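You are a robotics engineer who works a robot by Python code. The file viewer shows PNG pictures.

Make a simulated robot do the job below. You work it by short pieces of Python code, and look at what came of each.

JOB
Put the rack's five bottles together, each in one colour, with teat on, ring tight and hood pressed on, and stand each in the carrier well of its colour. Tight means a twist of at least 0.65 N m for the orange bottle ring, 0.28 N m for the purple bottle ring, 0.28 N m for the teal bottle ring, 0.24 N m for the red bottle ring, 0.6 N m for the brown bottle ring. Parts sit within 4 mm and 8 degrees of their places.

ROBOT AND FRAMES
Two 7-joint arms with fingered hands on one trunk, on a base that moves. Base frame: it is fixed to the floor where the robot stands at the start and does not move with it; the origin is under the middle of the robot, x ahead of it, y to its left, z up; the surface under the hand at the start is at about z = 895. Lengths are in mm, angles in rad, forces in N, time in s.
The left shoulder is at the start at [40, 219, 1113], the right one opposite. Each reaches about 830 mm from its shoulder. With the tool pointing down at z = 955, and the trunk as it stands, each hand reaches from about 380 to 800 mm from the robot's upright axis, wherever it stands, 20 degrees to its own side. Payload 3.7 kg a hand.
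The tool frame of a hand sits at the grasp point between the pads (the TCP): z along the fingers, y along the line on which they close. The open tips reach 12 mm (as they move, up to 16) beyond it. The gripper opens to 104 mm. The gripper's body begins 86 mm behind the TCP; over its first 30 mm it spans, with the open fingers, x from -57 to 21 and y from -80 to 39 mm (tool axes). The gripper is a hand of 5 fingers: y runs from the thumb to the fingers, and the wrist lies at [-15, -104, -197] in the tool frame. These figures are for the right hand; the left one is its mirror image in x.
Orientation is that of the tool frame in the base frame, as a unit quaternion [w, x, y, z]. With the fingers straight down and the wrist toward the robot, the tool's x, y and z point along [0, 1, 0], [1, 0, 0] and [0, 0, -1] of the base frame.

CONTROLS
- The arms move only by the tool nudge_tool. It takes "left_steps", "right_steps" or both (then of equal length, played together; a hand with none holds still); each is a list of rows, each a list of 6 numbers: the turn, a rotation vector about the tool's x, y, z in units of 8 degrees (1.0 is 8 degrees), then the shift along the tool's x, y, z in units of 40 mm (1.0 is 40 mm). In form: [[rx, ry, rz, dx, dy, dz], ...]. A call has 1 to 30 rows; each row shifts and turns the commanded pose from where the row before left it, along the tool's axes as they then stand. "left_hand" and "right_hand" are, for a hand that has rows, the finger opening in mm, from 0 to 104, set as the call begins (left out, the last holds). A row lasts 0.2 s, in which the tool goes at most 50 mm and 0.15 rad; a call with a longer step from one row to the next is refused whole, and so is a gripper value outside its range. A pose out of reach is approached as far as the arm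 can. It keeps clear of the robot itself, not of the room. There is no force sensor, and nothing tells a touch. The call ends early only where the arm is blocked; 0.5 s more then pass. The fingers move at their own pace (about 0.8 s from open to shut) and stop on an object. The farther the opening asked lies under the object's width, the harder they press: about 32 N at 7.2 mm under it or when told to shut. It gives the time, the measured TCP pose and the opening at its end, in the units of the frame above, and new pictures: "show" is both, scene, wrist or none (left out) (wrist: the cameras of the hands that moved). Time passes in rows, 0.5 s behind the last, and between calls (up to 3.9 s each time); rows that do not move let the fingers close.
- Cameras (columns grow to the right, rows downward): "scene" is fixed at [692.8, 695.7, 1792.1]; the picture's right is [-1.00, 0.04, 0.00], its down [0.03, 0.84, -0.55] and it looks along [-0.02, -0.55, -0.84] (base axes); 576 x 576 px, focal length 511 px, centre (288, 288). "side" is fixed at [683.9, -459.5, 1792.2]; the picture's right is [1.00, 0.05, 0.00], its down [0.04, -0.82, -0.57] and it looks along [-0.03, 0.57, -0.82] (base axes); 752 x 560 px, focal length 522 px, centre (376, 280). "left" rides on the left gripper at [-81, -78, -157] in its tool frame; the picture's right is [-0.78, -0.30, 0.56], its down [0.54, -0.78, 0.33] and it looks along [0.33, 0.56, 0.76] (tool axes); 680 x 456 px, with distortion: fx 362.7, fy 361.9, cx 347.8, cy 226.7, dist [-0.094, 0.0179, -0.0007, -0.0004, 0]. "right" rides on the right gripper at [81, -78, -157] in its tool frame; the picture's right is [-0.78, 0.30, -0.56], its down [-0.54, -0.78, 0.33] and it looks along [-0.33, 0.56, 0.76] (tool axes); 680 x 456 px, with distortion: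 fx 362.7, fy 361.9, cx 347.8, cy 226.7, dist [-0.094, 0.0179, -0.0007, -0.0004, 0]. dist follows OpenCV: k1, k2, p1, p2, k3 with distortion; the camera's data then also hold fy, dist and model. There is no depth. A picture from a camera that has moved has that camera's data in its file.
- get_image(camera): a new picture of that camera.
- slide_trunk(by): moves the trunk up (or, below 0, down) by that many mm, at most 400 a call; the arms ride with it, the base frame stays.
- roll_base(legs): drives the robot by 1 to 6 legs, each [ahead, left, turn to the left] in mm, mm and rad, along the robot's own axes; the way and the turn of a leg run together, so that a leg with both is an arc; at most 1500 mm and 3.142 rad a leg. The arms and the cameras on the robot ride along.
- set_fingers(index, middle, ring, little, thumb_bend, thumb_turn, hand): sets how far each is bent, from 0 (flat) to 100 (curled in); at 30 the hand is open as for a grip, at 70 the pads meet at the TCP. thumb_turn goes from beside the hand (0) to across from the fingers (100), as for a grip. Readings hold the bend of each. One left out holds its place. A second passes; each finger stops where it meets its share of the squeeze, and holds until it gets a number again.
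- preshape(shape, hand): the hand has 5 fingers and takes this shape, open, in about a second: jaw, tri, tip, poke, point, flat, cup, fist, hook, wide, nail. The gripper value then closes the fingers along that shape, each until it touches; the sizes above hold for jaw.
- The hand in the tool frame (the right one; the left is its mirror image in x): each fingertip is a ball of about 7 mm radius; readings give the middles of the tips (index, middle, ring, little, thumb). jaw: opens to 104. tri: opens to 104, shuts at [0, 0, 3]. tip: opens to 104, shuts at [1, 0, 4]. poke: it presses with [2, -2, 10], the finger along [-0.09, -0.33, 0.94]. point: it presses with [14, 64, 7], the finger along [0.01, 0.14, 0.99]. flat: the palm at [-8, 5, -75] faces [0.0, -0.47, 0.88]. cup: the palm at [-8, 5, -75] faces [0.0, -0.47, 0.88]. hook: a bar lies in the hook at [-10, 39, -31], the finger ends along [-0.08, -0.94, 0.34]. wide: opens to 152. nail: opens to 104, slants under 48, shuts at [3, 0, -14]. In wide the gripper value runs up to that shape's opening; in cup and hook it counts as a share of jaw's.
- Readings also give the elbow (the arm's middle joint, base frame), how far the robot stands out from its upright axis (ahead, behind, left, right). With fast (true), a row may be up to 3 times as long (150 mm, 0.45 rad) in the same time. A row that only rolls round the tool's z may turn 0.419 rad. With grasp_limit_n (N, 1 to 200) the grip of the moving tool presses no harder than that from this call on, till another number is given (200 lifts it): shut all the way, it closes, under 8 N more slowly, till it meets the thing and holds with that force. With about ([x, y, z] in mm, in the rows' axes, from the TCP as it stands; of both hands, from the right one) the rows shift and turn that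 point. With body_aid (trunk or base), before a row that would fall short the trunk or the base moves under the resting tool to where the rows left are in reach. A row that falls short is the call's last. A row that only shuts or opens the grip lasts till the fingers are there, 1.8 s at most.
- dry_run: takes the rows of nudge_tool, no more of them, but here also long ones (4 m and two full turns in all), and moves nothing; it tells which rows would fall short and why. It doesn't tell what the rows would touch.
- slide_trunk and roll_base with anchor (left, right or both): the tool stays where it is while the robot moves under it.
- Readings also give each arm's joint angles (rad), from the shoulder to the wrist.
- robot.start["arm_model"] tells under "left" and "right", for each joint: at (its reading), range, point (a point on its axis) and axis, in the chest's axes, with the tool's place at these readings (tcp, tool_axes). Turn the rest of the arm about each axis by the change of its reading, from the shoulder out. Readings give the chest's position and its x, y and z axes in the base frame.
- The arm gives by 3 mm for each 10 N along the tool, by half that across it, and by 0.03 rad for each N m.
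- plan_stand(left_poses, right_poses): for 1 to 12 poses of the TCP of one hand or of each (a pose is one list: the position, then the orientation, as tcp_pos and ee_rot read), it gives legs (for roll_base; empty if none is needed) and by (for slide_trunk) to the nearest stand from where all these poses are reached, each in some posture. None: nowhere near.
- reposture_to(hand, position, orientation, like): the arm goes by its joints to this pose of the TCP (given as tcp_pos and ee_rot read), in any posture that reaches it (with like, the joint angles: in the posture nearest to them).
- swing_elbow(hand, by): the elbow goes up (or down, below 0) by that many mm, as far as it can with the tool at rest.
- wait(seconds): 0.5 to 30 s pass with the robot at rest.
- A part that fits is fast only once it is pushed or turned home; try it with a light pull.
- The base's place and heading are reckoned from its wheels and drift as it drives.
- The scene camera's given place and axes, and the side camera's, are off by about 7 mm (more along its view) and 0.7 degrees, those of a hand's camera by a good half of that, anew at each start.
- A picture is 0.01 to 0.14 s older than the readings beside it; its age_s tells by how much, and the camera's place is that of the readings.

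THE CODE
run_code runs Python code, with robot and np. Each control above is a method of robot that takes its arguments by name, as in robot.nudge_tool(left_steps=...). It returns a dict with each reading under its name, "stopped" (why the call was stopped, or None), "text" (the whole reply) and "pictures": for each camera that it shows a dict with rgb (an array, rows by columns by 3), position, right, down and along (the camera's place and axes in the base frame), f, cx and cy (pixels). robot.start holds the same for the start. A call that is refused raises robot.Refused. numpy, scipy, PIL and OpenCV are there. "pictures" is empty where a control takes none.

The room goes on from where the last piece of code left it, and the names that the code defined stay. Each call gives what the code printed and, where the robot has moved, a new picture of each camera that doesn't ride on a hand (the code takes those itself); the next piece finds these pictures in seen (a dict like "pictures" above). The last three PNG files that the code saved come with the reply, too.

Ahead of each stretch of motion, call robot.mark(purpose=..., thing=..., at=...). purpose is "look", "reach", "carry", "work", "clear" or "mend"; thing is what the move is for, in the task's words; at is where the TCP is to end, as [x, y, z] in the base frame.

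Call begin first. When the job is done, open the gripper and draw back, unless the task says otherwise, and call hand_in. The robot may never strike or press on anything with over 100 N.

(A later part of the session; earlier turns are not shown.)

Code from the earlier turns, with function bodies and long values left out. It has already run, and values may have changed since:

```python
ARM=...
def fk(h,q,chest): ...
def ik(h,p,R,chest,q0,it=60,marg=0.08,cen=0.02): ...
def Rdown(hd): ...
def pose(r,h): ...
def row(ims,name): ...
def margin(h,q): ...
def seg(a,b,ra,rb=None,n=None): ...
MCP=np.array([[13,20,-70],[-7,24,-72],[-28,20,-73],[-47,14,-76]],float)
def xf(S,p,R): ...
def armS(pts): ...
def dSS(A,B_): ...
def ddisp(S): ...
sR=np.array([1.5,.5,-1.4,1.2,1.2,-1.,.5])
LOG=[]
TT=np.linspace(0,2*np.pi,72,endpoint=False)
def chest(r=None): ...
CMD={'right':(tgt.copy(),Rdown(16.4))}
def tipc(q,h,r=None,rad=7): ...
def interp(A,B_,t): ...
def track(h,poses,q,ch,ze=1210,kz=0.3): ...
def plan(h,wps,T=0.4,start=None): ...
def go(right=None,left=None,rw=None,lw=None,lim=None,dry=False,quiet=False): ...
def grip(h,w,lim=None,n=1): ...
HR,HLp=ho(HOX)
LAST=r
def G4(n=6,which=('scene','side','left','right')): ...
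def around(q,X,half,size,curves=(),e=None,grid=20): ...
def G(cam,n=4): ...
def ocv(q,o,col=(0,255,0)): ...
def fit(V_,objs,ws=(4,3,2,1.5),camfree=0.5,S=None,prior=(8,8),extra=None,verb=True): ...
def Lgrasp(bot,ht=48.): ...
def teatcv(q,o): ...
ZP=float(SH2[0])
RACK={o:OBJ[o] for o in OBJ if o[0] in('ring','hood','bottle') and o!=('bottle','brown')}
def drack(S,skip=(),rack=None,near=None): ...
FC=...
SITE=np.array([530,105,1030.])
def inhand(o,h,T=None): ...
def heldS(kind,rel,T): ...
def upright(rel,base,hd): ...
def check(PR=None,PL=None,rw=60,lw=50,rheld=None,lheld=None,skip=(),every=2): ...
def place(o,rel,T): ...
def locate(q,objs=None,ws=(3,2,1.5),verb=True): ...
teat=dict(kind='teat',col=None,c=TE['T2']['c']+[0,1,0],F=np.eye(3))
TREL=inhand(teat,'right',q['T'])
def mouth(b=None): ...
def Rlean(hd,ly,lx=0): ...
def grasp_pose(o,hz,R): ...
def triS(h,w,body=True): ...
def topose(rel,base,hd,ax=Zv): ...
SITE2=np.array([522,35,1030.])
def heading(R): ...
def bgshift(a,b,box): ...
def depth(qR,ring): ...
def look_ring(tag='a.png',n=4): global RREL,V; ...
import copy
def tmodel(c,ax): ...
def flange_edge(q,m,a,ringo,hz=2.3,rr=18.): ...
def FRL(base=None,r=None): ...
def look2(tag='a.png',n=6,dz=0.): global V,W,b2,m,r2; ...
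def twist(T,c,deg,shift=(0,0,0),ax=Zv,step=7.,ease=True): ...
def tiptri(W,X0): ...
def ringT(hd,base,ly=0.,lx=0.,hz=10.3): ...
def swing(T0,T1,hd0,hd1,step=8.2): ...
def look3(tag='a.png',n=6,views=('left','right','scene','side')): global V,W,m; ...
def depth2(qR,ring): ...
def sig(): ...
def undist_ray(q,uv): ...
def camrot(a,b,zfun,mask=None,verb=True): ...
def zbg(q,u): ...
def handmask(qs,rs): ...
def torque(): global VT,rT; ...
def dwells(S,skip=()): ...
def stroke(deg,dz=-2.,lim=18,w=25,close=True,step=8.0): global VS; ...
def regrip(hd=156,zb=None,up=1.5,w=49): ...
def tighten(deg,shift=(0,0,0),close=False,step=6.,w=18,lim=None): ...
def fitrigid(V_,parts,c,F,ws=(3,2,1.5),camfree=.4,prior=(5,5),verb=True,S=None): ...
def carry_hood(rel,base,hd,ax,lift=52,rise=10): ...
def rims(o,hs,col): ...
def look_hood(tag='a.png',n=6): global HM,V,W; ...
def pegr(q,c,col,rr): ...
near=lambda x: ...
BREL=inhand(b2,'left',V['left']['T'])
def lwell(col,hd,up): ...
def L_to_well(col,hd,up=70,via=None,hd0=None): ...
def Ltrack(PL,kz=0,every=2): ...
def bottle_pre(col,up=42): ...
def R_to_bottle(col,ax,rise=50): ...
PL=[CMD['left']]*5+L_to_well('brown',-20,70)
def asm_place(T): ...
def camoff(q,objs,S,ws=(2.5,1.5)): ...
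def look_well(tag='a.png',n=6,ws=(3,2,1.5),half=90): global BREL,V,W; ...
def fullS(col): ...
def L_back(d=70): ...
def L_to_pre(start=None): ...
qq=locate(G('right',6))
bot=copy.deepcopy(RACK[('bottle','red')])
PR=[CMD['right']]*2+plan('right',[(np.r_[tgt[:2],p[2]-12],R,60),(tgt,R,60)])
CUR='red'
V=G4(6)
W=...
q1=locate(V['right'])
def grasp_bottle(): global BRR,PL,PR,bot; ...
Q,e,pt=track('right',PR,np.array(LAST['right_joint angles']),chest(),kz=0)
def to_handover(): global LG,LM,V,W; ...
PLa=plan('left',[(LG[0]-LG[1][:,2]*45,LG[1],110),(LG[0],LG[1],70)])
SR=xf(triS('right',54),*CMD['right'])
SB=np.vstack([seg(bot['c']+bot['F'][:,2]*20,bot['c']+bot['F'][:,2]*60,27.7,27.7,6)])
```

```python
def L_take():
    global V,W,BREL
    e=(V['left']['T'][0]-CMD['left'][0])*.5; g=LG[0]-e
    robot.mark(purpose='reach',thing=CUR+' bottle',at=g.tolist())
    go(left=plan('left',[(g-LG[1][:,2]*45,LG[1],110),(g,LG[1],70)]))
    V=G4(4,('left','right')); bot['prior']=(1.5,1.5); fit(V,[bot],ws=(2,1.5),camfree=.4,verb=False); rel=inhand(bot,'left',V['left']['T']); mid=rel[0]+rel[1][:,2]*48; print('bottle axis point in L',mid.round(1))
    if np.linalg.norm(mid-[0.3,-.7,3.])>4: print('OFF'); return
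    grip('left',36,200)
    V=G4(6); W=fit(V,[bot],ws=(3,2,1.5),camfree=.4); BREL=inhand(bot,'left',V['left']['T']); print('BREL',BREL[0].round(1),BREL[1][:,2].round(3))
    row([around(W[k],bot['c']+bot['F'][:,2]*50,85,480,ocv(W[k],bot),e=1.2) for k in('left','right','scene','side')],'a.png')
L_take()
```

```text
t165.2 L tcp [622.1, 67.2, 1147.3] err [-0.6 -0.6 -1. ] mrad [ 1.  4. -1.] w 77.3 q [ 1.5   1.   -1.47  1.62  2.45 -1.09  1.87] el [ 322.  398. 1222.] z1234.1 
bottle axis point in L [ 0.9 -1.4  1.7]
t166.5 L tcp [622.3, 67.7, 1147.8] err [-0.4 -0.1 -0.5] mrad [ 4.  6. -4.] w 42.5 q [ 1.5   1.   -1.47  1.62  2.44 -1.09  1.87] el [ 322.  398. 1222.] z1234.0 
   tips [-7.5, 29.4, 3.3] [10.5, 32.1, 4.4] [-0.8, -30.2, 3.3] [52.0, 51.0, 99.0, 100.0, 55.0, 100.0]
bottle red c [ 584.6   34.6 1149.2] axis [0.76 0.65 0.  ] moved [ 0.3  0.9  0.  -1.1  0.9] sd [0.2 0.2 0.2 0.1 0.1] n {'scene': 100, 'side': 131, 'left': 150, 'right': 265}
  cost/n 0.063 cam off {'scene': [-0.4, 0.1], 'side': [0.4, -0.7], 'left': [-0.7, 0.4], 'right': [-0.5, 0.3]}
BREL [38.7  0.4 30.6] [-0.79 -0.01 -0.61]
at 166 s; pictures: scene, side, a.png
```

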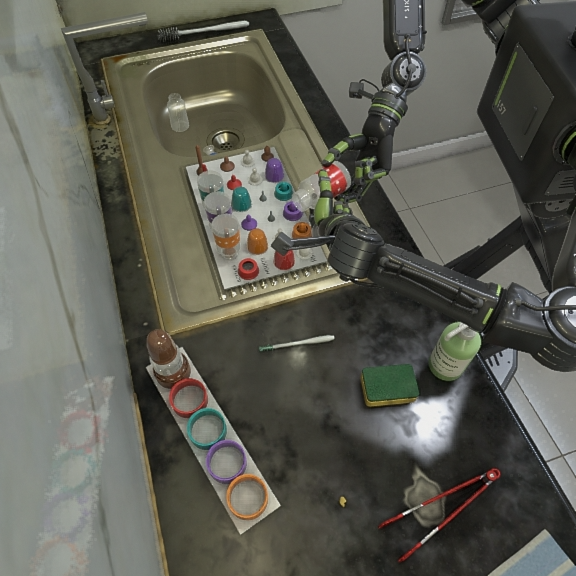

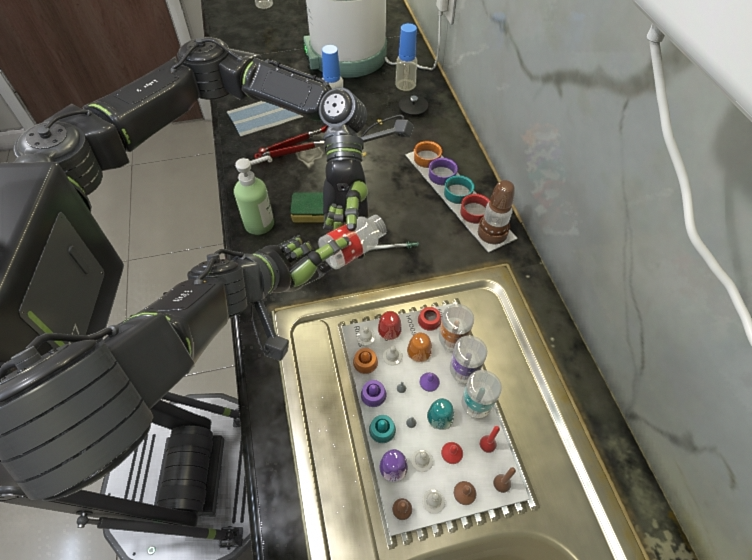

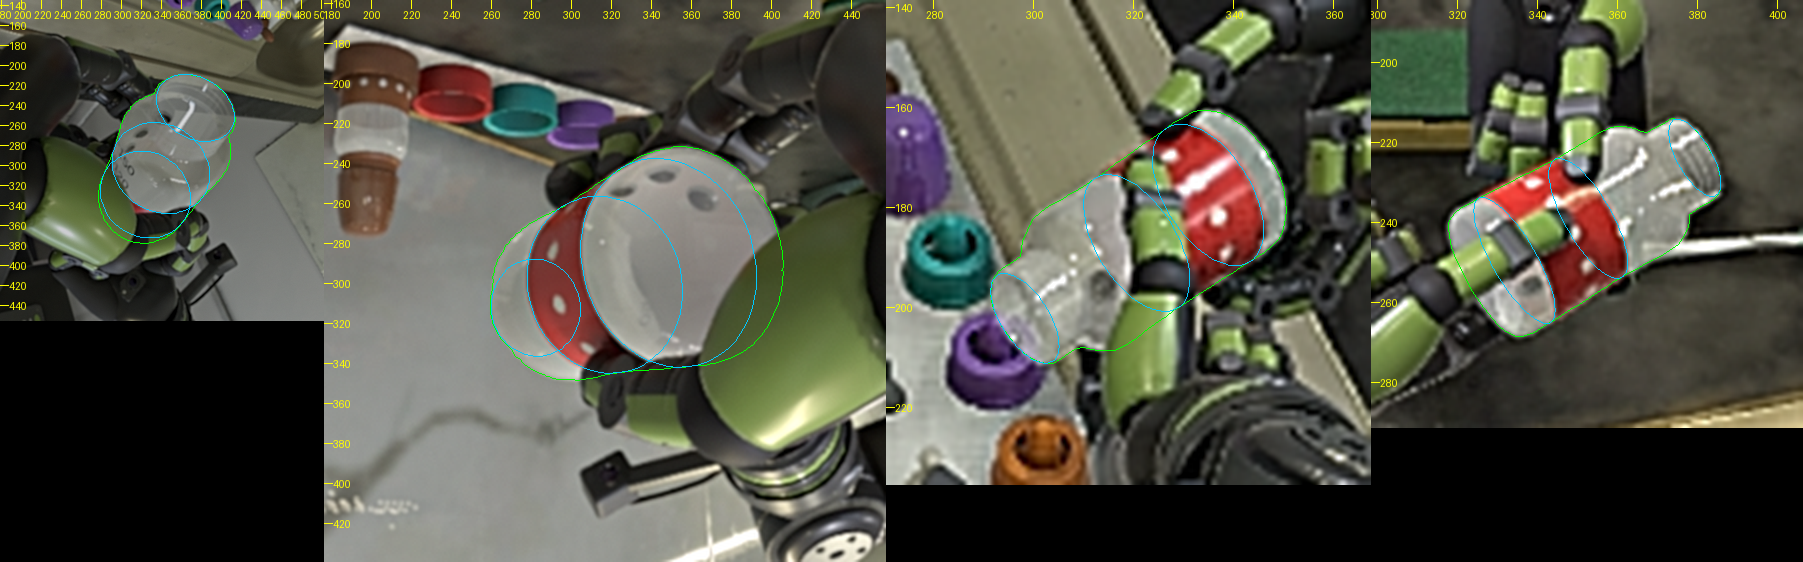

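```python
def Lsite_S(site,hd,kind='full'):
    T=upright(BREL,site,hd); q_=np.array(LAST['left_joint angles']); ch=chest()
    Q,e,pt=track('left',plan('left',[(T[0],T[1],150,.6)]),q_,ch,kz=0)
    return np.vstack([xf(triS('left',54),*T),armS(pt),heldS(kind,BREL,T)]),Q[-1],pt[3],e
SLA={}
for nm,(s_,h_) in dict(A=(SITE,-120),B=(SITE2,-145)).items():
    S,q_,el,e=Lsite_S(s_,h_); SLA[nm]=S; print(nm,q_.round(2),el.round(),e,'disp',ddisp(S))
def search2(o,w,hz,hds,lys=(0,),lxs=(0,),top=8,q0=None):
    ob=RACK[o]; res=[]; ch=chest()
    for hd in hds:
        for ly in lys:
            for lx in lxs:
                R=Rlean(hd,ly,lx); p=np.r_[ob['c'][:2],ZP+hz]-R@[0,-0.6,4]; S=xf(triS('right',w),p,R)
                d,wh=min([drack(S+[0,0,dz,0],[o],near=ob['c']) for dz in(0,12,25)],key=lambda a:a[0]); res.append((d,hd,ly,lx,wh,p,R,S))
    res.sort(key=lambda a:-a[0]); k=0
    for d,hd,ly,lx,wh,p,R,S in res:
        q,e,_,_=ik('right',p,R,ch,sR,marg=.12)
        if e<1:
            pt=fk('right',q,ch)[2]; SS=np.vstack([S,armS(pt)]); SS=np.vstack([SS,S+[0,0,40,0],S+[0,0,80,0]])
            print(f'  {o} d {d:.1f} hd {hd} lean {ly},{lx} by {wh} L',{k_:round(dSS(SS,v)) for k_,v in SLA.items()},'q',q.round(2)); k+=1
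        if k>=top: break
search2(('teat','T5'),36,11.5,range(-60,166,15),top=5)
search2(('ring','red'),48,12.5,range(-75,171,15),lys=(-10,0,10),lxs=(-10,0,10),top=14)
search2(('hood','red'),50,24,range(-60,166,15),top=7)
```

```text
A [ 1.13  1.2  -1.17  1.84  2.32 -0.96  0.02] [ 256.  424. 1185.] 3.4292194995487154e-11 disp 56.41001741921146
B [ 1.17  0.84 -1.14  1.64  2.29 -1.28 -0.09] [ 349.  368. 1154.] 1.3728297690450975e-10 disp 22.639980618619035
  ('teat', 'T5') d 17.5 hd -45 lean 0,0 by peg L {'A': 258, 'B': 182} q [ 1.18  0.49 -1.31  1.33  0.58 -1.62  1.67]
  ('teat', 'T5') d 14.8 hd -30 lean 0,0 by peg L {'A': 262, 'B': 194} q [ 1.18  0.58 -1.33  1.43  0.6  -1.46  1.48]
  ('teat', 'T5') d 14.1 hd 60 lean 0,0 by peg L {'A': 322, 'B': 286} q [ 1.18  0.7  -1.23  1.11  1.68 -0.98 -0.71]
  ('teat', 'T5') d 13.6 hd -60 lean 0,0 by ('teat', 'T4') L {'A': 248, 'B': 174} q [ 1.22  0.4  -1.33  1.19  0.62 -1.74  1.86]
  ('teat', 'T5') d 13.0 hd 75 lean 0,0 by peg L {'A': 322, 'B': 286} q [ 1.19  0.61 -1.17  0.91  1.79 -1.17 -1.09]
  ('ring', 'red') d -0.6 hd 75 lean -10,0 by ('bottle', 'orange') L {'A': 68, 'B': 16} q [ 1.28 -0.14 -1.31  0.57  1.4  -0.86 -0.68]
  ('ring', 'red') d -1.1 hd 0 lean 0,-10 by ('bottle', 'orange') L {'A': 6, 'B': -35} q [ 1.19 -0.2  -1.38  0.84  0.34 -1.2   1.3 ]
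  ('ring', 'red') d -3.6 hd 60 lean -10,0 by ('bottle', 'orange') L {'A': 33, 'B': -7} q [ 1.3  -0.1  -1.44  0.72  1.19 -0.81 -0.15]
  ('ring', 'red') d -3.7 hd 90 lean -10,-10 by ('hood', 'orange') L {'A': 126, 'B': 58} q [ 1.24 -0.14 -1.1   0.41  1.68 -0.93 -1.29]
  ('ring', 'red') d -4.1 hd 15 lean -10,-10 by ('bottle', 'orange') L {'A': 7, 'B': -35} q [ 1.21 -0.2  -1.42  0.85  0.37 -1.14  1.04]
  ('ring', 'red') d -4.5 hd 45 lean -10,0 by ('bottle', 'orange') L {'A': 10, 'B': -13} q [ 1.31 -0.13 -1.48  0.77  0.95 -0.88  0.29]
  ('ring', 'red') d -5.1 hd 0 lean 10,-10 by ('bottle', 'orange') L {'A': 27, 'B': -19} q [ 1.09 -0.09 -1.25  1.    0.26 -1.13  1.32]
  ('ring', 'red') d -6.1 hd 60 lean -10,-10 by ('bottle', 'orange') L {'A': 43, 'B': -6} q [ 1.25  0.04 -1.47  0.95  1.07 -0.63  0.02]
  ('ring', 'red') d -6.6 hd 45 lean -10,-10 by ('bottle', 'orange') L {'A': 8, 'B': -24} q [ 1.23  0.   -1.46  1.01  0.7  -0.78  0.52]
  ('ring', 'red') d -7.2 hd 75 lean -10,-10 by ('bottle', 'orange') L {'A': 84, 'B': 19} q [ 1.2   0.   -1.27  0.78  1.42 -0.72 -0.66]
  ('ring', 'red') d -7.9 hd 30 lean -10,-10 by ('bottle', 'orange') L {'A': -12, 'B': -18} q [ 1.19 -0.08 -1.4   0.98  0.45 -0.98  0.8 ]
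  ('ring', 'red') d -8.9 hd 30 lean -10,0 by ('bottle', 'orange') L {'A': 11, 'B': -4} q [ 1.31 -0.19 -1.49  0.72  0.79 -0.99  0.61]
  ('ring', 'red') d -9.0 hd 15 lean 0,-10 by ('bottle', 'orange') L {'A': 10, 'B': -11} q [ 1.15 -0.09 -1.32  0.97  0.38 -1.06  1.04]
  ('ring', 'red') d -9.0 hd 60 lean 0,0 by ('bottle', 'orange') L {'A': 59, 'B': 24} q [ 1.29 -0.17 -1.28  0.48  1.39 -0.87 -0.41]
  ('hood', 'red') d 14.2 hd 75 lean 0,0 by ('teat', 'T1') L {'A': 73, 'B': -1} q [ 1.27  0.13 -1.39  1.1   1.44 -0.93 -0.33]
  ('hood', 'red') d 12.7 hd 60 lean 0,0 by ('teat', 'T0') L {'A': 45, 'B': -20} q [ 1.29  0.16 -1.46  1.23  1.2  -0.89  0.14]
  ('hood', 'red') d 8.0 hd 0 lean 0,0 by ('teat', 'T0') L {'A': -19, 'B': -49} q [ 1.21 -0.04 -1.41  1.25  0.54 -1.47  1.36]
  ('hood', 'red') d 7.2 hd 90 lean 0,0 by ('teat', 'T1') L {'A': 68, 'B': 27} q [ 1.25  0.05 -1.3   0.91  1.6  -1.07 -0.77]
  ('hood', 'red') d 6.5 hd 105 lean 0,0 by ('teat', 'T1') L {'A': 63, 'B': 37} q [ 1.28 -0.07 -1.24  0.64  1.7  -1.25 -1.18]
  ('hood', 'red') d 3.5 hd 45 lean 0,0 by ('teat', 'T0') L {'A': 14, 'B': -17} q [ 1.3   0.15 -1.5   1.31  0.97 -0.96  0.58]
  ('hood', 'red') d 2.2 hd -15 lean 0,0 by ('hood', 'orange') L {'A': -9, 'B': -54} q [ 1.23 -0.13 -1.42  1.13  0.53 -1.6   1.57]
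at 166 s; pictures: none, as the robot has not moved
```

```python
def search3(o,w,hz,hds,lys,lxs,top=12,verb=True):
    ob=RACK[o]; res=[]; ch=chest(); S0=triS('right',w); nearby={k:v for k,v in RACK.items() if np.linalg.norm(v['c'][:2]-ob['c'][:2])<170}
    for hd in hds:
        for ly in lys:
            for lx in lxs:
                R=Rlean(hd,ly,lx); p=np.r_[ob['c'][:2],ZP+hz]-R@[0,-0.6,4]; S=xf(S0,p,R)
                d,wh=drack(S,[o],rack=nearby,near=ob['c'])
                if d>2: d=min(d,drack(S+[0,0,20,0],[o],rack=nearby,near=ob['c'])[0])
                res.append((d,hd,ly,lx,wh,p,R,S))
    res.sort(key=lambda a:-(min(a[0],10)-.12*np.hypot(a[2],a[3]))); k=0
    for d,hd,ly,lx,wh,p,R,S in res[:150]:
        q,e,_,_=ik('right',p,R,ch,sR,marg=.1)
        if e<1:
            pt=fk('right',q,ch)[2]; SS=np.vstack([S,armS(pt),S+[0,0,40,0],S+[0,0,80,0]])
            print(f'  d {d:.1f} hd {hd} lean {ly},{lx} by {wh} plate {(S[:,2]-S[:,3]).min()-ZP:.1f} L',{k_:round(dSS(SS,v)) for k_,v in SLA.items()},'q',q.round(2)); k+=1
        if k>=top: break
search3(('ring','red'),48,12.5,range(50,141,5),(-24,-20,-16,-12,-8,-4,0,5,10),(-12,-8,-4,0,5,10),top=22)
```

```text
d 10.4 hd 65 lean -20,10 by ('hood', 'orange') plate -3.1 L {'A': 12, 'B': -22} q [ 1.34 -0.25 -1.48  0.55  1.12 -0.92 -0.3 ]
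  d 9.8 hd 60 lean -20,10 by ('bottle', 'orange') plate -3.1 L {'A': 1, 'B': -23} q [ 1.34 -0.27 -1.49  0.52  1.08 -0.93 -0.19]
  d 10.9 hd 50 lean -24,5 by ('bottle', 'orange') plate -1.0 L {'A': -19, 'B': -23} q [ 1.33 -0.22 -1.58  0.7   0.85 -0.95  0.22]
  d 11.1 hd 55 lean -24,5 by ('bottle', 'orange') plate -1.0 L {'A': -14, 'B': -25} q [ 1.32 -0.19 -1.55  0.74  0.87 -0.92  0.12]
  d 11.2 hd 60 lean -24,5 by ('hood', 'orange') plate -1.0 L {'A': -3, 'B': -25} q [ 1.32 -0.16 -1.54  0.78  0.91 -0.89  0.02]
  d 9.9 hd 55 lean -24,0 by ('bottle', 'orange') plate 1.7 L {'A': -10, 'B': -28} q [ 1.29 -0.11 -1.52  0.88  0.74 -0.89  0.23]
  d 12.8 hd 55 lean -24,10 by ('bottle', 'orange') plate -3.6 L {'A': -16, 'B': -23} q [ 1.34 -0.29 -1.55  0.55  0.97 -0.95 -0.02]
  d 12.6 hd 60 lean -24,10 by ('hood', 'orange') plate -3.6 L {'A': -8, 'B': -25} q [ 1.34 -0.26 -1.54  0.6   1.   -0.93 -0.11]
  d 10.7 hd 65 lean -24,10 by ('hood', 'orange') plate -3.6 L {'A': 4, 'B': -26} q [ 1.34 -0.22 -1.53  0.64  1.04 -0.91 -0.21]
  d 9.7 hd 50 lean -24,0 by ('bottle', 'orange') plate 1.7 L {'A': -18, 'B': -34} q [ 1.29 -0.15 -1.53  0.85  0.7  -0.93  0.33]
  d 9.6 hd 60 lean -24,0 by ('bottle', 'orange') plate 1.7 L {'A': 2, 'B': -28} q [ 1.29 -0.08 -1.53  0.9   0.82 -0.84  0.13]
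  d 8.9 hd 55 lean -20,10 by ('bottle', 'orange') plate -3.1 L {'A': -5, 'B': -23} q [ 1.36 -0.3  -1.57  0.49  1.11 -0.93 -0.08]
  d 8.3 hd 70 lean -16,10 by ('hood', 'orange') plate -2.5 L {'A': 29, 'B': -10} q [ 1.34 -0.28 -1.41  0.42  1.26 -0.92 -0.53]
  d 8.9 hd 55 lean -24,-4 by ('bottle', 'orange') plate 3.0 L {'A': -7, 'B': -25} q [ 1.27 -0.06 -1.53  0.97  0.66 -0.85  0.32]
  d 8.6 hd 70 lean -20,10 by ('hood', 'orange') plate -3.1 L {'A': 23, 'B': -19} q [ 1.33 -0.23 -1.47  0.56  1.18 -0.91 -0.41]
  d 8.8 hd 65 lean -24,5 by ('hood', 'orange') plate -1.0 L {'A': 10, 'B': -24} q [ 1.32 -0.13 -1.55  0.8   0.98 -0.85 -0.09]
  d 8.7 hd 50 lean -24,-4 by ('bottle', 'orange') plate 3.0 L {'A': -16, 'B': -28} q [ 1.25 -0.09 -1.5   0.94  0.59 -0.92  0.41]
  d 8.8 hd 70 lean -24,10 by ('hood', 'orange') plate -3.6 L {'A': 16, 'B': -19} q [ 1.33 -0.2  -1.52  0.66  1.09 -0.89 -0.32]
  d 8.5 hd 60 lean -24,-4 by ('hood', 'orange') plate 3.0 L {'A': 7, 'B': -26} q [ 1.27 -0.03 -1.53  0.98  0.74 -0.79  0.22]
  d 8.0 hd 65 lean -20,5 by ('bottle', 'orange') plate -0.4 L {'A': 18, 'B': -21} q [ 1.32 -0.15 -1.5   0.73  1.07 -0.85 -0.17]
  d 7.6 hd 65 lean -16,10 by ('bottle', 'orange') plate -2.5 L {'A': 20, 'B': -13} q [ 1.34 -0.29 -1.43  0.43  1.21 -0.93 -0.4 ]
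  d 7.5 hd 60 lean -20,5 by ('bottle', 'orange') plate -0.4 L {'A': 6, 'B': -28} q [ 1.32 -0.16 -1.52  0.72  1.01 -0.88 -0.05]
at 166 s; pictures: none, as the robot has not moved
```

```python
o=('ring','red'); ob=RACK[o]; nearby={k:v for k,v in RACK.items() if np.linalg.norm(v['c'][:2]-ob['c'][:2])<170}; S0=triS('right',48)
for lx in (0,3,6):
  print('lx',lx)
  for ly in (-12,-15,-18,-21):
    o_=[]
    for hd in (60,65,70,75,80,85):
        R=Rlean(hd,ly,lx); p=np.r_[ob['c'][:2],ZP+13.]-R@[0,-0.6,4]; S=xf(S0,p,R); d,wh=drack(S,[o],rack=nearby,near=ob['c'])
        k=np.argmin([drack(S[i:i+1],[o],rack=nearby,near=ob['c'])[0] for i in range(len(S))])
        o_.append(f"{hd}:{d:.1f}{wh[0][0]}#{k}")
    print(ly,' '.join(o_),'plate',round((S[:,2]-S[:,3]).min()-ZP,1))
print(len(S0),FC,MCP)
```

```text
lx 0
-12 60:-1.8b#69 65:-1.4b#69 70:-0.6b#69 75:0.6b#69 80:1.8h#38 85:1.6h#38 plate 3.9
-15 60:0.9b#69 65:1.1b#69 70:1.7b#69 75:2.6b#69 80:1.7h#38 85:1.2h#38 plate 3.5
-18 60:3.7b#69 65:3.8b#69 70:4.1b#69 75:3.1h#38 80:1.7h#38 85:0.9h#38 plate 3.0
-21 60:6.6b#69 65:6.5b#69 70:4.7h#39 75:3.2h#39 80:1.7h#38 85:0.7h#38 plate 2.6
lx 3
-12 60:-0.7b#69 65:0.2b#69 70:1.3b#69 75:2.8b#69 80:3.7h#39 85:3.6h#38 plate 2.3
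-15 60:2.0b#69 65:2.6b#69 70:3.6b#69 75:4.2h#39 80:3.6h#39 85:3.2h#38 plate 1.9
-18 60:4.8b#69 65:5.2b#69 70:5.6h#39 75:4.2h#39 80:3.5h#39 85:2.8h#38 plate 1.4
-21 60:7.6b#69 65:7.8h#39 70:5.8h#39 75:4.3h#39 80:3.4h#39 85:2.5h#38 plate 1.0
lx 6
-12 60:0.7b#69 65:1.9b#69 70:3.4b#69 75:5.1b#69 80:5.0h#39 85:5.1h#39 plate 0.7
-15 60:3.3b#69 65:4.3b#69 70:5.6b#69 75:5.4h#39 80:4.8h#39 85:4.9h#39 plate 0.3
-18 60:6.0b#69 65:6.8b#69 70:6.8h#39 75:5.5h#39 80:4.7h#39 85:4.6h#39 plate -0.2
-21 60:8.9b#69 65:8.9h#39 70:7.0h#39 75:5.5h#39 80:4.6h#39 85:4.3h#39 plate -0.6
105 [array([[-28,  21, -73],
       [-28,  19, -33],
       [-26,  -7, -37],
       [-25,  -6, -58]]), array([[-47,  13, -78],
       [-44,  13, -42],
       [-39,  -9, -44],
       [-37,  -7, -63]])] [[ 13.  20. -70.]
 [ -7.  24. -72.]
 [-28.  20. -73.]
 [-47.  14. -76.]]
at 166 s; pictures: none, as the robot has not moved
```

```python
for r in LOG[12:20]: print(r['t'],r['right_tcp_pos'],round(heading(pose(r,'right')[1])),r['right_grip_width'],r['left_tcp_pos'],r['left_elbow'])
TK=('teat','T5'); GT=grasp_pose(TK,11.5,Rdown(66)); print(GT[0])
Ls=upright(BREL,SITE,-120)
def after_ho2(pre):
    p,R=CMD['right']; b=(p-R[:,2]*42,R); m_=interp(b,pre,0.45)
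    PR=[CMD['right']]*2+plan('right',[(b[0],R,110),(np.r_[m_[0][:2]+[-15,-45],1095],m_[1],200,.72),(pre[0]+[0,0,30],pre[1],200,.72),(pre[0],pre[1],110)])
    PL=[CMD['left']]*5+plan('left',[(Ls[0],Ls[1],150,.6)])
    return PR,PL
pre=(GT[0]+[0,0,48],GT[1]); PR,PL=after_ho2(pre); check(PR,PL,rw=72,lw=54,lheld=('bottle',BREL))
```

```text
35.3 [711.6, -76.2, 991.6] 90 72.5 [530.7, 106.7, 1080.3] [251.0, 419.9, 1177.3]
37.2 [713.3, -74.8, 920.1] 90 36.4 [531.0, 106.8, 1080.1] [250.5, 423.1, 1175.0]
38.3 [713.5, -75.2, 920.0] 90 19.4 [531.1, 106.6, 1080.1] [250.5, 423.1, 1175.0]
42.3 [529.7, 105.4, 1164.9] 90 19.1 [529.2, 107.7, 1079.6] [254.3, 419.7, 1178.5]
43.9 [531.2, 105.6, 1145.7] 90 18.9 [532.3, 107.8, 1079.3] [254.6, 423.1, 1177.0]
44.8 [530.6, 105.0, 1144.4] 90 18.9 [532.3, 107.6, 1078.8] [254.6, 423.1, 1177.0]
46.1 [530.2, 104.4, 1143.9] 90 36.5 [532.0, 107.6, 1080.1] [254.2, 423.8, 1181.9]
50.9 [763.9, -60.5, 985.4] -31 48.4 [531.9, 107.9, 1079.6] [255.0, 423.5, 1179.5]
[ 770.59 -264.03  920.74]
25 rows
  R-L [4, 4, 5, 10, 18, 23, 29, 44, 63, 83, 103, 123, 143, 162, 181, 199, 219, 242, 267, 291, 316, 340, 355, 360, 361]
  R-rack [162, 162, 163, 167, 169, 166, 161, 152, 147, 143, 137, 131, 126, 120, 108, 99, 92, 80, 70, 64, 59, 51, 43, 33, 30]
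  L-rack 140  disp 56  chest 53  mgR 5  mgL 41  ikerr 216
  end R [ 1.87  0.55 -2.51  1.1  -0.19  0.71  1.86] [ 491. -439. 1300.] L [ 1.13  1.2  -1.17  1.84  2.32 -0.96  0.02] [ 256.  424. 1185.]
at 166 s; pictures: none, as the robot has not moved
```

```python
def Rtrack(PR,every=2,kz=0,q0=None,verb=True):
    q_=np.array(LAST['right_joint angles']) if q0 is None else q0; ch=chest(); Qs=[q_]; es=[]
    for i,T in enumerate(PR):
        Q,e,pt=track('right',[T],q_,ch,kz=kz); q_=Q[-1]; Qs.append(q_); es.append(e)
        if verb and (i%every==0 or i==len(PR)-1): print(i,T[0].round(),'q',q_.round(2),'el',pt[3].round(),'mg',round(margin('right',q_)*100),'e',round(e,1))
    Qs=np.array(Qs); return np.abs(np.diff(Qs,axis=0)).max(),min(margin('right',q) for q in Qs),max(es),Qs[-1],pt[3],Qs[:,5].max()
Rtrack(PR)
def after_ho2(pre,hm=20,t=.5,off=(-15,-45),zm=1095):
    p,R=CMD['right']; b=(p-R[:,2]*42,R); m_=interp(b,(pre[0],Rdown(hm)),t)
    PR=[CMD['right']]*2+plan('right',[(b[0],R,110),(np.r_[m_[0][:2]+off,zm],m_[1],200,.72),(pre[0]+[0,0,30],pre[1],200,.72),(pre[0],pre[1],110)])
    PL=[CMD['left']]*5+plan('left',[(Ls[0],Ls[1],150,.6)])
    return PR,PL
for hm in (0,30,66,90,120):
    for t in (.45,.7):
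        for off in ((-15,-45),(0,20)):
            PR_,_=after_ho2(pre,hm,t,off); a=Rtrack(PR_,verb=False); print(hm,t,off,len(PR_),'step',round(a[0],2),'mg',round(a[1],2),'err',round(a[2]),a[3].round(2),a[4].round(),round(a[5],2))
```

```text
0 [ 600.   43. 1150.] q [ 2.29  0.21 -2.23  2.12  0.4  -0.47 -0.6 ] el [ 456. -339. 1431.] mg 33 e 0.0
2 [ 595.   39. 1150.] q [ 2.29  0.22 -2.23  2.15  0.4  -0.49 -0.59] el [ 455. -343. 1431.] mg 33 e 0.0
4 [ 575.   13. 1148.] q [ 2.31  0.3  -2.23  2.27  0.4  -0.55 -0.57] el [ 450. -366. 1432.] mg 24 e 0.0
6 [ 588.  -28. 1136.] q [ 2.3   0.41 -2.25  2.3   0.48 -0.54 -0.48] el [ 448. -401. 1422.] mg 21 e 0.0
8 [ 607.  -71. 1122.] q [ 2.3   0.52 -2.3   2.29  0.6  -0.49 -0.41] el [ 440. -433. 1414.] mg 22 e 0.0
10 [ 626. -114. 1108.] q [ 2.35  0.59 -2.39  2.24  0.77 -0.39 -0.37] el [ 427. -457. 1414.] mg 17 e 0.0
12 [ 646. -154. 1093.] q [ 2.42  0.6  -2.52  2.15  1.02 -0.24 -0.37] el [ 414. -461. 1425.] mg 5 e 11.5
14 [ 671. -178. 1074.] q [ 2.59  0.4  -2.52  2.1   1.33  0.11 -0.32] el [ 388. -406. 1479.] mg 5 e 170.9
16 [ 697. -201. 1054.] q [ 2.57  0.4  -2.52  2.01  0.77  0.23  0.46] el [ 393. -405. 1475.] mg 5 e 216.3
18 [ 724. -223. 1035.] q [ 2.42  0.46 -2.52  1.77  0.28  0.36  1.16] el [ 424. -421. 1441.] mg 5 e 193.1
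20 [ 750. -246. 1015.] q [ 2.12  0.54 -2.52  1.39 -0.14  0.56  1.71] el [ 467. -440. 1366.] mg 5 e 71.7
22 [ 769. -263.  989.] q [ 1.92  0.55 -2.52  1.13 -0.2   0.72  1.87] el [ 487. -441. 1315.] mg 5 e 3.9
24 [ 771. -264.  969.] q [ 1.87  0.55 -2.51  1.1  -0.19  0.71  1.86] el [ 491. -439. 1300.] mg 6 e 0.0
0 0.45 (-15, -45) 35 step 0.22 mg 0.05 err 315 [ 1.2   0.59 -0.98  0.95 -1.56  1.24 -2.95] [ 481. -449. 1147.] 1.24
0 0.45 (0, 20) 35 step 0.2 mg 0.05 err 315 [ 1.2   0.59 -0.98  0.95 -1.56  1.24 -2.95] [ 481. -449. 1147.] 1.24
0 0.7 (-15, -45) 35 step 0.24 mg 0.05 err 315 [ 1.21  0.59 -0.99  0.95 -1.55  1.24 -2.95] [ 481. -449. 1148.] 1.24
0 0.7 (0, 20) 35 step 0.24 mg 0.05 err 315 [ 1.21  0.59 -0.99  0.95 -1.55  1.24 -2.95] [ 481. -449. 1148.] 1.24
30 0.45 (-15, -45) 26 step 0.31 mg 0.16 err 0 [ 1.67  0.68 -2.02  1.1   2.38 -0.82 -0.99] [ 482. -472. 1250.] -0.42
30 0.45 (0, 20) 26 step 0.28 mg 0.23 err 0 [ 1.63  0.7  -1.94  1.1   2.3  -0.84 -0.96] [ 480. -475. 1242.] -0.47
30 0.7 (-15, -45) 26 step 0.34 mg 0.19 err 0 [ 1.62  0.7  -1.92  1.1   2.28 -0.85 -0.95] [ 480. -476. 1240.] -0.47
30 0.7 (0, 20) 26 step 0.33 mg 0.22 err 0 [ 1.58  0.71 -1.84  1.1   2.21 -0.88 -0.92] [ 479. -478. 1231.] -0.47
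66 0.45 (-15, -45) 25 step 0.43 mg 0.05 err 216 [ 1.87  0.55 -2.51  1.1  -0.19  0.71  1.86] [ 491. -439. 1300.] 0.72
66 0.45 (0, 20) 25 step 0.62 mg 0.05 err 196 [ 1.87  0.55 -2.51  1.1  -0.18  0.71  1.85] [ 491. -439. 1300.] 0.72
66 0.7 (-15, -45) 25 step 0.38 mg 0.05 err 225 [ 1.86  0.55 -2.49  1.1  -0.21  0.71  1.87] [ 491. -441. 1298.] 0.72
66 0.7 (0, 20) 25 step 0.41 mg 0.05 err 192 [ 1.87  0.55 -2.5   1.1  -0.19  0.71  1.86] [ 491. -440. 1300.] 0.72
90 0.45 (-15, -45) 25 step 0.27 mg 0.05 err 184 [ 1.86  0.55 -2.5   1.1  -0.2   0.71  1.86] [ 491. -440. 1299.] 0.72
90 0.45 (0, 20) 25 step 0.25 mg 0.05 err 163 [ 1.87  0.55 -2.5   1.1  -0.19  0.71  1.86] [ 491. -440. 1300.] 0.72
90 0.7 (-15, -45) 26 step 0.34 mg 0.05 err 185 [ 1.86  0.55 -2.5   1.1  -0.19  0.71  1.86] [ 491. -440. 1299.] 0.73
90 0.7 (0, 20) 26 step 0.3 mg 0.05 err 161 [ 1.87  0.55 -2.51  1.1  -0.19  0.71  1.86] [ 491. -440. 1300.] 0.73
120 0.45 (-15, -45) 26 step 0.27 mg 0.05 err 168 [ 1.86  0.55 -2.5   1.1  -0.19  0.71  1.86] [ 491. -440. 1300.] 0.73
120 0.45 (0, 20) 26 step 0.24 mg 0.05 err 141 [ 1.87  0.55 -2.51  1.1  -0.19  0.71  1.86] [ 491. -440. 1300.] 0.73
120 0.7 (-15, -45) 26 step 0.33 mg 0.05 err 165 [ 1.87  0.55 -2.51  1.1  -0.18  0.71  1.86] [ 491. -439. 1300.] 0.95
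120 0.7 (0, 20) 26 step 0.31 mg 0.05 err 148 [ 1.87  0.55 -2.51  1.1  -0.18  0.71  1.85] [ 491. -439. 1300.] 0.92
at 166 s; pictures: none, as the robot has not moved
```

```python
PR,PL=after_ho2(pre,32,.62,(0,10),1080); print(Rtrack(PR,verb=False)); check(PR,PL,rw=72,lw=54,lheld=('bottle',BREL)); go(right=PR,left=PL,dry=True);
```

```text
(np.float64(0.3282250081654843), np.float64(0.2211281447306872), np.float64(4.162167297291682e-07), array([ 1.61,  0.7 , -1.89,  1.1 ,  2.26, -0.86, -0.94]), array([ 479.49, -476.49, 1237.01]), np.float64(-0.47364150544574246))
26 rows
  R-L [4, 4, 5, 10, 17, 16, 12, 15, 25, 35, 44, 58, 75, 94, 114, 133, 155, 180, 208, 240, 273, 306, 336, 354, 360, 361]
  R-rack [162, 162, 163, 167, 169, 166, 160, 155, 151, 145, 140, 137, 134, 134, 129, 126, 124, 115, 99, 85, 77, 66, 54, 43, 33, 30]
  L-rack 140  disp 56  chest 54  mgR 22  mgL 41  ikerr 0
  end R [ 1.61  0.7  -1.89  1.1   2.26 -0.86 -0.94] [ 479. -476. 1237.] L [ 1.13  1.2  -1.17  1.84  2.32 -0.96  0.02] [ 256.  424. 1185.]
every row is in reach
left fingertips at the last pose, as now bent (base frame): [[552.0, 84.0, 1083.0], [559.0, 92.0, 1069.0], [555.0, 165.0, 1097.0], [561.0, 175.0, 1092.0], [502.0, 118.0, 1079.0]]
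right fingertips at the last pose, as now bent (base frame): [[774.0, -230.0, 964.0], [791.0, -237.0, 964.0], [791.0, -276.0, 1033.0], [801.0, -283.0, 1038.0], [757.0, -292.0, 965.0]]
at 166 s; pictures: scene, side
```

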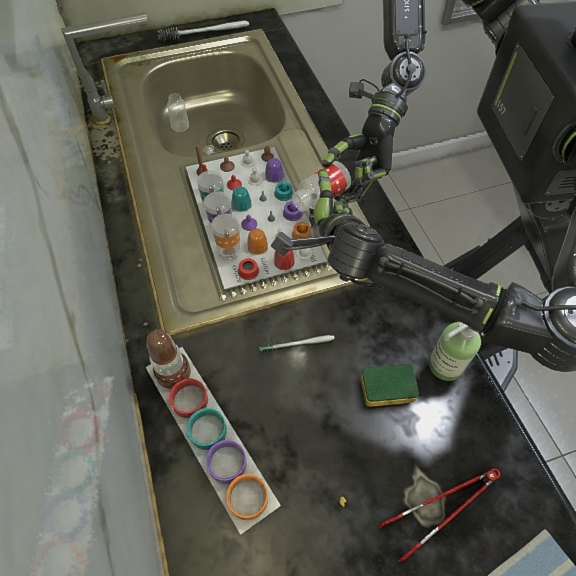

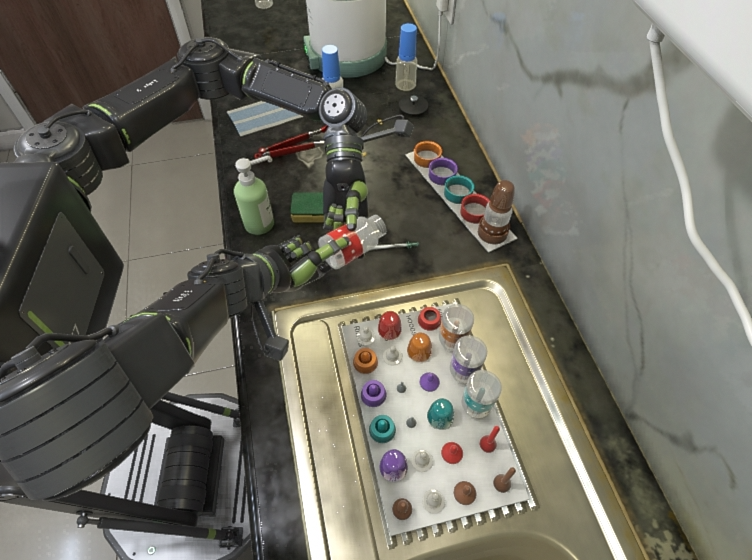

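```python
PL=[CMD['left']]+PL
def to_teat():
    global V,W,qq,teat,BREL
    robot.mark(purpose='reach',thing='teat for the '+CUR+' bottle',at=GT[0].tolist())
    go(right=PR,left=PL,rw=72)
    V=G4(6); qq=locate(V['right']); teat=copy.deepcopy(RACK[TK]); teat['prior']=(2,.5); fit({'right':qq},[teat],ws=(2,1.5),camfree=.1)
    place(bot,BREL,V['left']['T']); bot['prior']=(3,3); W=fit({k:V[k] for k in('left','scene','side')},[bot],camfree=.4); BREL=inhand(bot,'left',V['left']['T']); print('BREL',BREL[0].round(1),BREL[1][:,2].round(3),'mouth',mouth())
    row([around(qq,teat['c']+[0,0,25],70,600,teatcv(qq,teat)+tipc(qq,'right'),e=1.0)]+[around(W[k],bot['c']+[0,0,55],80,600,ocv(W[k],bot),e=1.2) for k in('left','side')],'a.png')
to_teat()
```

```text
t172.9 R tcp [769.4, -261.4, 969.1] err [-1.2  2.6  0.4] mrad [ 0.  0. -2.] w 73.1 q [ 1.57  0.72 -1.82  1.12  2.18 -0.87 -0.89] el [ 474. -481. 1231.] z1234.7 
t172.9 L tcp [529.6, 104.5, 1079.1] err [-0.7 -1.1 -0.2] mrad [ 1.  2. -3.] w 41.7 q [ 1.13  1.21 -1.18  1.85  2.33 -0.96  0.01] el [ 254.  419. 1187.] z1234.7 
locate n 1193 cost/n 0.04 true-read [0.5 0.  0.3] true-cmd [-0.7  2.8  0.5] mrad [ 2.5  0.6 -1.7]
teat None c [ 769.  -265.   905.7] axis [ 0.   -0.01  1.  ] moved [-1.2 -0.5  0.5  0.3  0.2] sd [0.4 0.2 0.8 0.3 0.4] n {'right': 103}
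  cost/n 0.082 cam off {'right': [0.0, -0.0]}
bottle red c [ 528.4  102.4 1030.8] axis [0.01 0.01 1.  ] moved [ 0.1 -1.3  0.8 -0.6  0.9] sd [0.3 0.3 0.3 0.4 0.2] n {'left': 187, 'scene': 38, 'side': 120}
  cost/n 0.059 cam off {'left': [0.0, -0.3], 'scene': [0.0, 0.5], 'side': [-0.6, -0.3]}
BREL [36.9  0.9 31.7] [-0.78 -0.01 -0.62] mouth [ 529.86  103.74 1132.1 ]
at 173 s; pictures: scene, side, a.png
```

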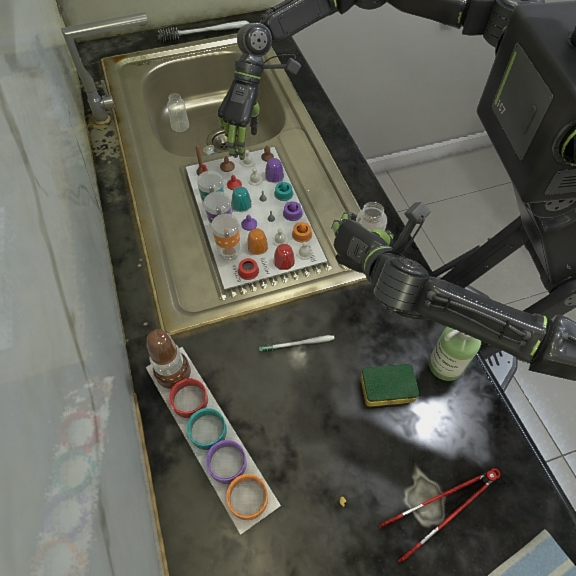

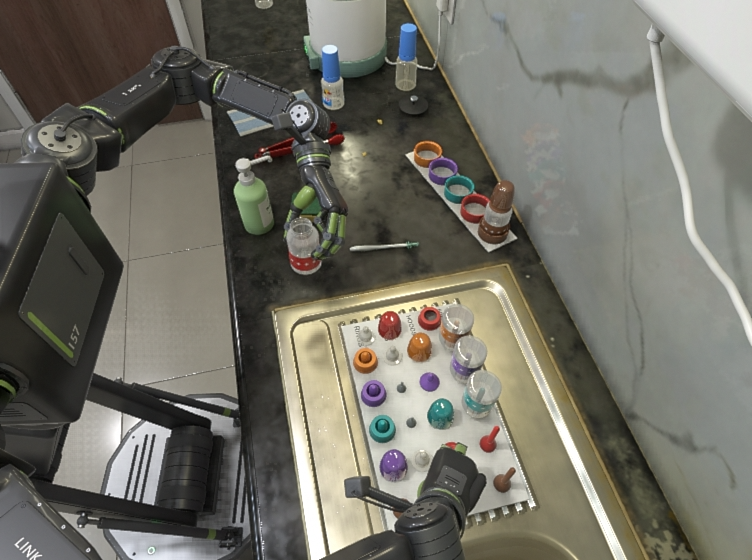

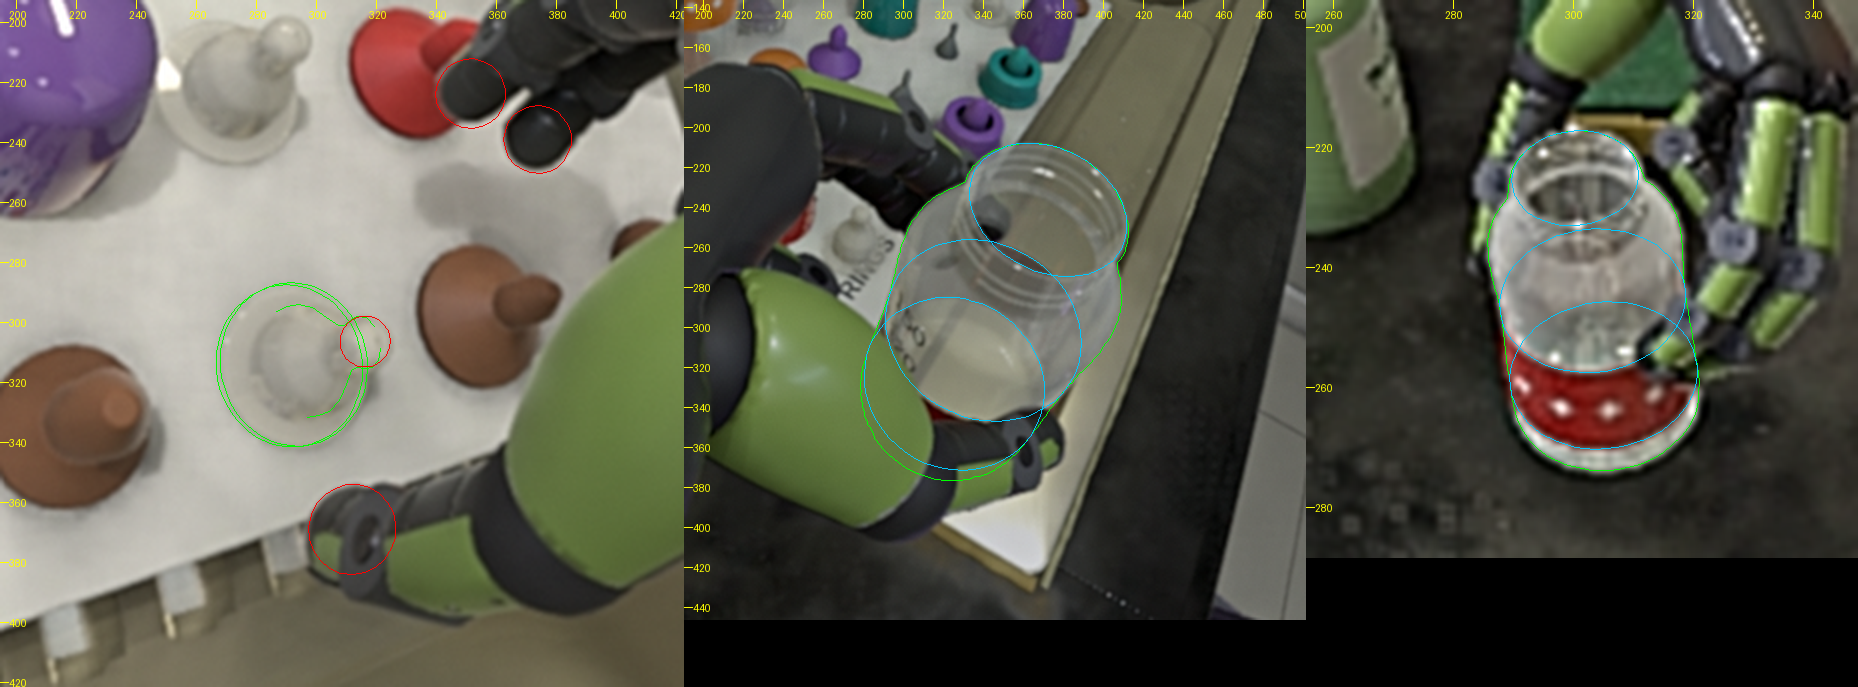

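```python
def pick_teat():
    global TREL,q1,PR,TT
    c=(teat['c']*.65+RACK[TK]['c']*.35); p,R=CMD['right']; g=np.r_[c[:2],ZP+11.5]-R@[0,-0.6,4]; dxy=(qq['T'][0]-p)*[1,1,0]; tgt=g-dxy*.85+[0,0,-.3]
    robot.mark(purpose='reach',thing='teat for the '+CUR+' bottle',at=tgt.tolist())
    go(right=plan('right',[(np.r_[tgt[:2],p[2]-14],R,55),(tgt,R,60)]),rw=37)
    grip('right',8,10)
    q1=locate(G('right',6)); teat['prior']=(2,2); fit({'right':q1},[teat],ws=(2,1.5),camfree=.1); TREL=inhand(teat,'right',q1['T']); print('TREL',TREL[0].round(1),TREL[1][:,2].round(3))
    row([around(q1,teat['c']+[0,0,15],45,700,teatcv(q1,teat)+tipc(q1,'right'),e=1.2)],'a.png')
    RACK.pop(TK)
print('old TREL',TREL[0],TREL[1][:,2]); TREL0=TREL
pick_teat()
```

```text
old TREL [ 0.41  0.29 15.19] [-0.  0. -1.]
t175.4 R tcp [770.8, -264.0, 920.6] err [0.5 2.7 0.2] mrad [ 0.  0. -2.] w 36.6 q [ 1.49  0.69 -1.84  1.06  2.23 -0.81 -0.98] el [ 478. -473. 1205.] z1230.5 
t176.7 R tcp [770.3, -264.4, 921.5] err [-0.   2.3  1.1] mrad [ 2. -0. -4.] w 17.1 q [ 1.49  0.69 -1.84  1.07  2.22 -0.81 -0.97] el [ 481. -473. 1206.] z1230.5 
   tips [8.8, 13.1, 4.2] [-8.4, 12.8, 3.8] [0.1, -17.1, 3.4] [65.0, 65.0, 99.0, 100.0, 63.0, 100.0]
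locate n 913 cost/n 0.043 true-read [0.3 0.5 0.1] true-cmd [-0.4  3.6  0.8] mrad [ 3.4 -0.5 -3.2]
teat None c [ 770.  -264.3  905.3] axis [0.01 0.01 1.  ] moved [ 1.1  0.9 -0.5 -0.6  0.4] sd [0.5 0.2 0.8 0.5 0.6] n {'right': 84}
  cost/n 0.092 cam off {'right': [-0.0, 0.0]}
TREL [-0.5 -1.1 15.9] [-0.01  0.01 -1.  ]
at 177 s; pictures: scene, side, a.png
```

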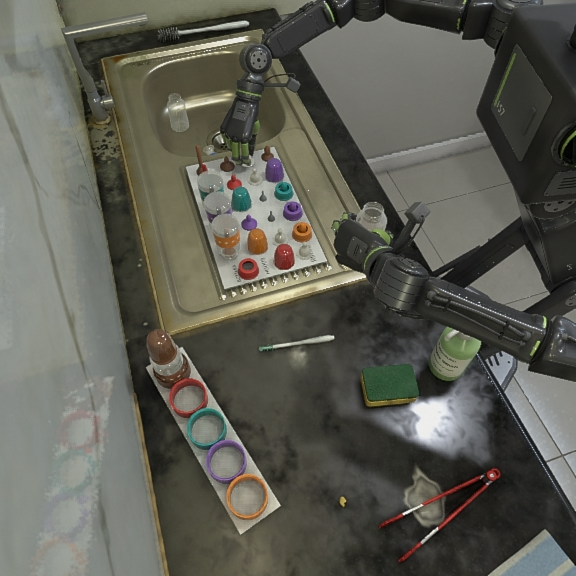

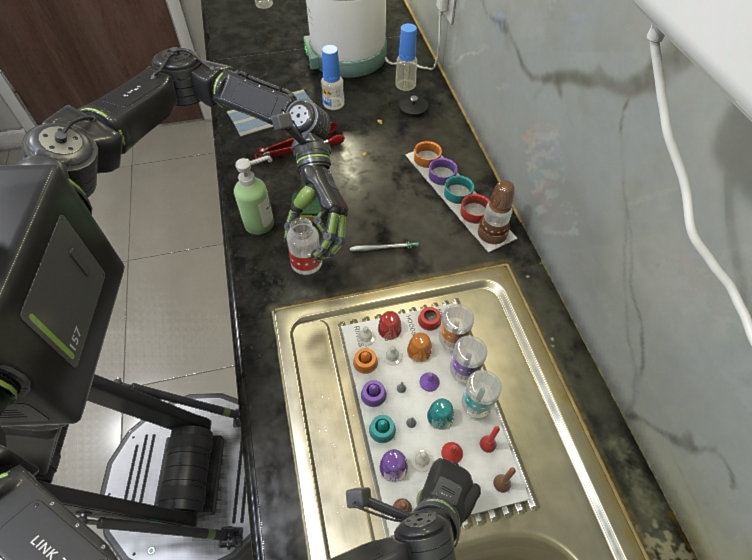

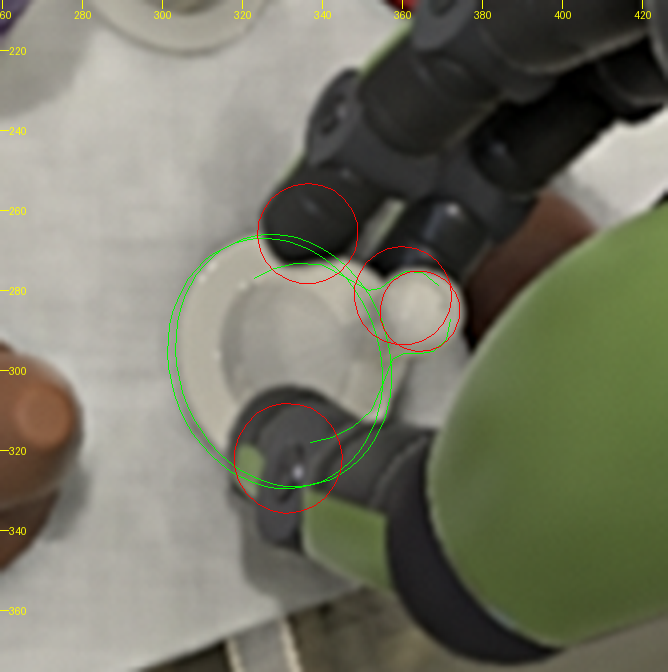

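```python
def carry_part(rel,base,hd,ax,lift=52,rise=12):
    p,R=CMD['right']; T=topose(rel,base,hd,ax); up=p+[0,0,lift]; wp=[(p+[0,0,15],R,55),(up,R,130)]
    for t,tz in ((.22,.5),(.5,.9),(.88,1)):
        Rm=interp((p,R),T,t)[1]; wp.append((np.r_[up[:2]+(T[0][:2]-up[:2])*t,up[2]+(T[0][2]+rise-up[2])*tz],Rm,210,.72))
    return plan('right',wp+[(T[0],T[1],100,.6)])
def look_teat(tag='a.png'):
    global V,W,TREL
    V=G4(6); place(teat,TREL,V['right']['T']); teat['prior']=(1.5,1.5); bot['prior']=(2,2); W=fit(V,[teat,bot],ws=(3,2,1.5),camfree=.4); TREL=inhand(teat,'right',V['right']['T'])
    print('teat-mouth',(teat['c']-mouth()).round(1),'TREL',TREL[0].round(1),TREL[1][:,2].round(3))
    if tag: row([around(W[k],mouth()+[0,0,8],48,560,ocv(W[k],bot)+teatcv(W[k],teat),e=1.2) for k in('left','right','side')],tag)
PR=carry_part(TREL,mouth()+[0,-1.5,10],100,bot['F'][:,2],lift=48); print(Rtrack(PR,verb=False)); check(PR,None,rw=24,lw=54,rheld=('teat',TREL))
```

```text
(np.float64(0.08399445401001104), np.float64(0.45939245158887754), np.float64(5.425686860273777e-09), array([ 1.98,  0.06, -1.71,  1.4 ,  2.26, -0.94, -0.43]), array([ 497.38, -283.06, 1355.46]), np.float64(-0.812))
19 rows
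  R-L [372, 371, 367, 353, 326, 295, 264, 234, 204, 177, 149, 118, 87, 62, 46, 36, 29, 25, 24]
  R-rack [-17, -17, -6, 21, 44, 58, 84, 114, 142, 164, 180, 190, 197, 203, 212, 219, 223, 226, 228]
  L-rack 153  disp 56  chest 118  mgR 46  mgL 53  ikerr 0
  end R [ 1.98  0.06 -1.71  1.4   2.26 -0.94 -0.43] [ 497. -283. 1355.] L [ 1.14  1.2  -1.18  1.83  2.33 -0.96  0.02] [ 255.  423. 1183.]
at 177 s; pictures: none, as the robot has not moved
```

```python
robot.mark(purpose='carry',thing='teat for the '+CUR+' bottle',at=PR[-1][0].tolist())
go(right=PR); look_teat()
```

```text
t181.7 R tcp [530.8, 105.9, 1158.1] err [1.5 2.7 0.1] mrad [  7.  -1. -10.] w 17.0 q [ 1.98  0.06 -1.7   1.41  2.24 -0.92 -0.41] el [ 497. -283. 1356.] z1232.6 
teat None c [ 530.9  106.7 1141.9] axis [ 0.01 -0.03  1.  ] moved [ 0.6  0.5  0.3  1.8 -1.4] sd [0.3 0.3 0.3 0.5 0.5] n {'scene': 15, 'side': 0, 'left': 11, 'right': 78}
bottle red c [ 528.8  103.6 1031.1] axis [0.01 0.02 1.  ] moved [ 0.   1.6  0.3 -0.6 -0.2] sd [0.2 0.2 0.3 0.2 0.1] n {'scene': 27, 'side': 62, 'left': 98, 'right': 222}
  cost/n 0.083 cam off {'scene': [0.4, 0.4], 'side': [-0.9, -0.9], 'left': [-0.3, -0.7], 'right': [-0.4, 0.0]}
teat-mouth [1.4 0.9 9.5] TREL [-1.3  0.  15.7] [ 0.   -0.03 -1.  ]
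at 182 s; pictures: scene, side, a.png
```

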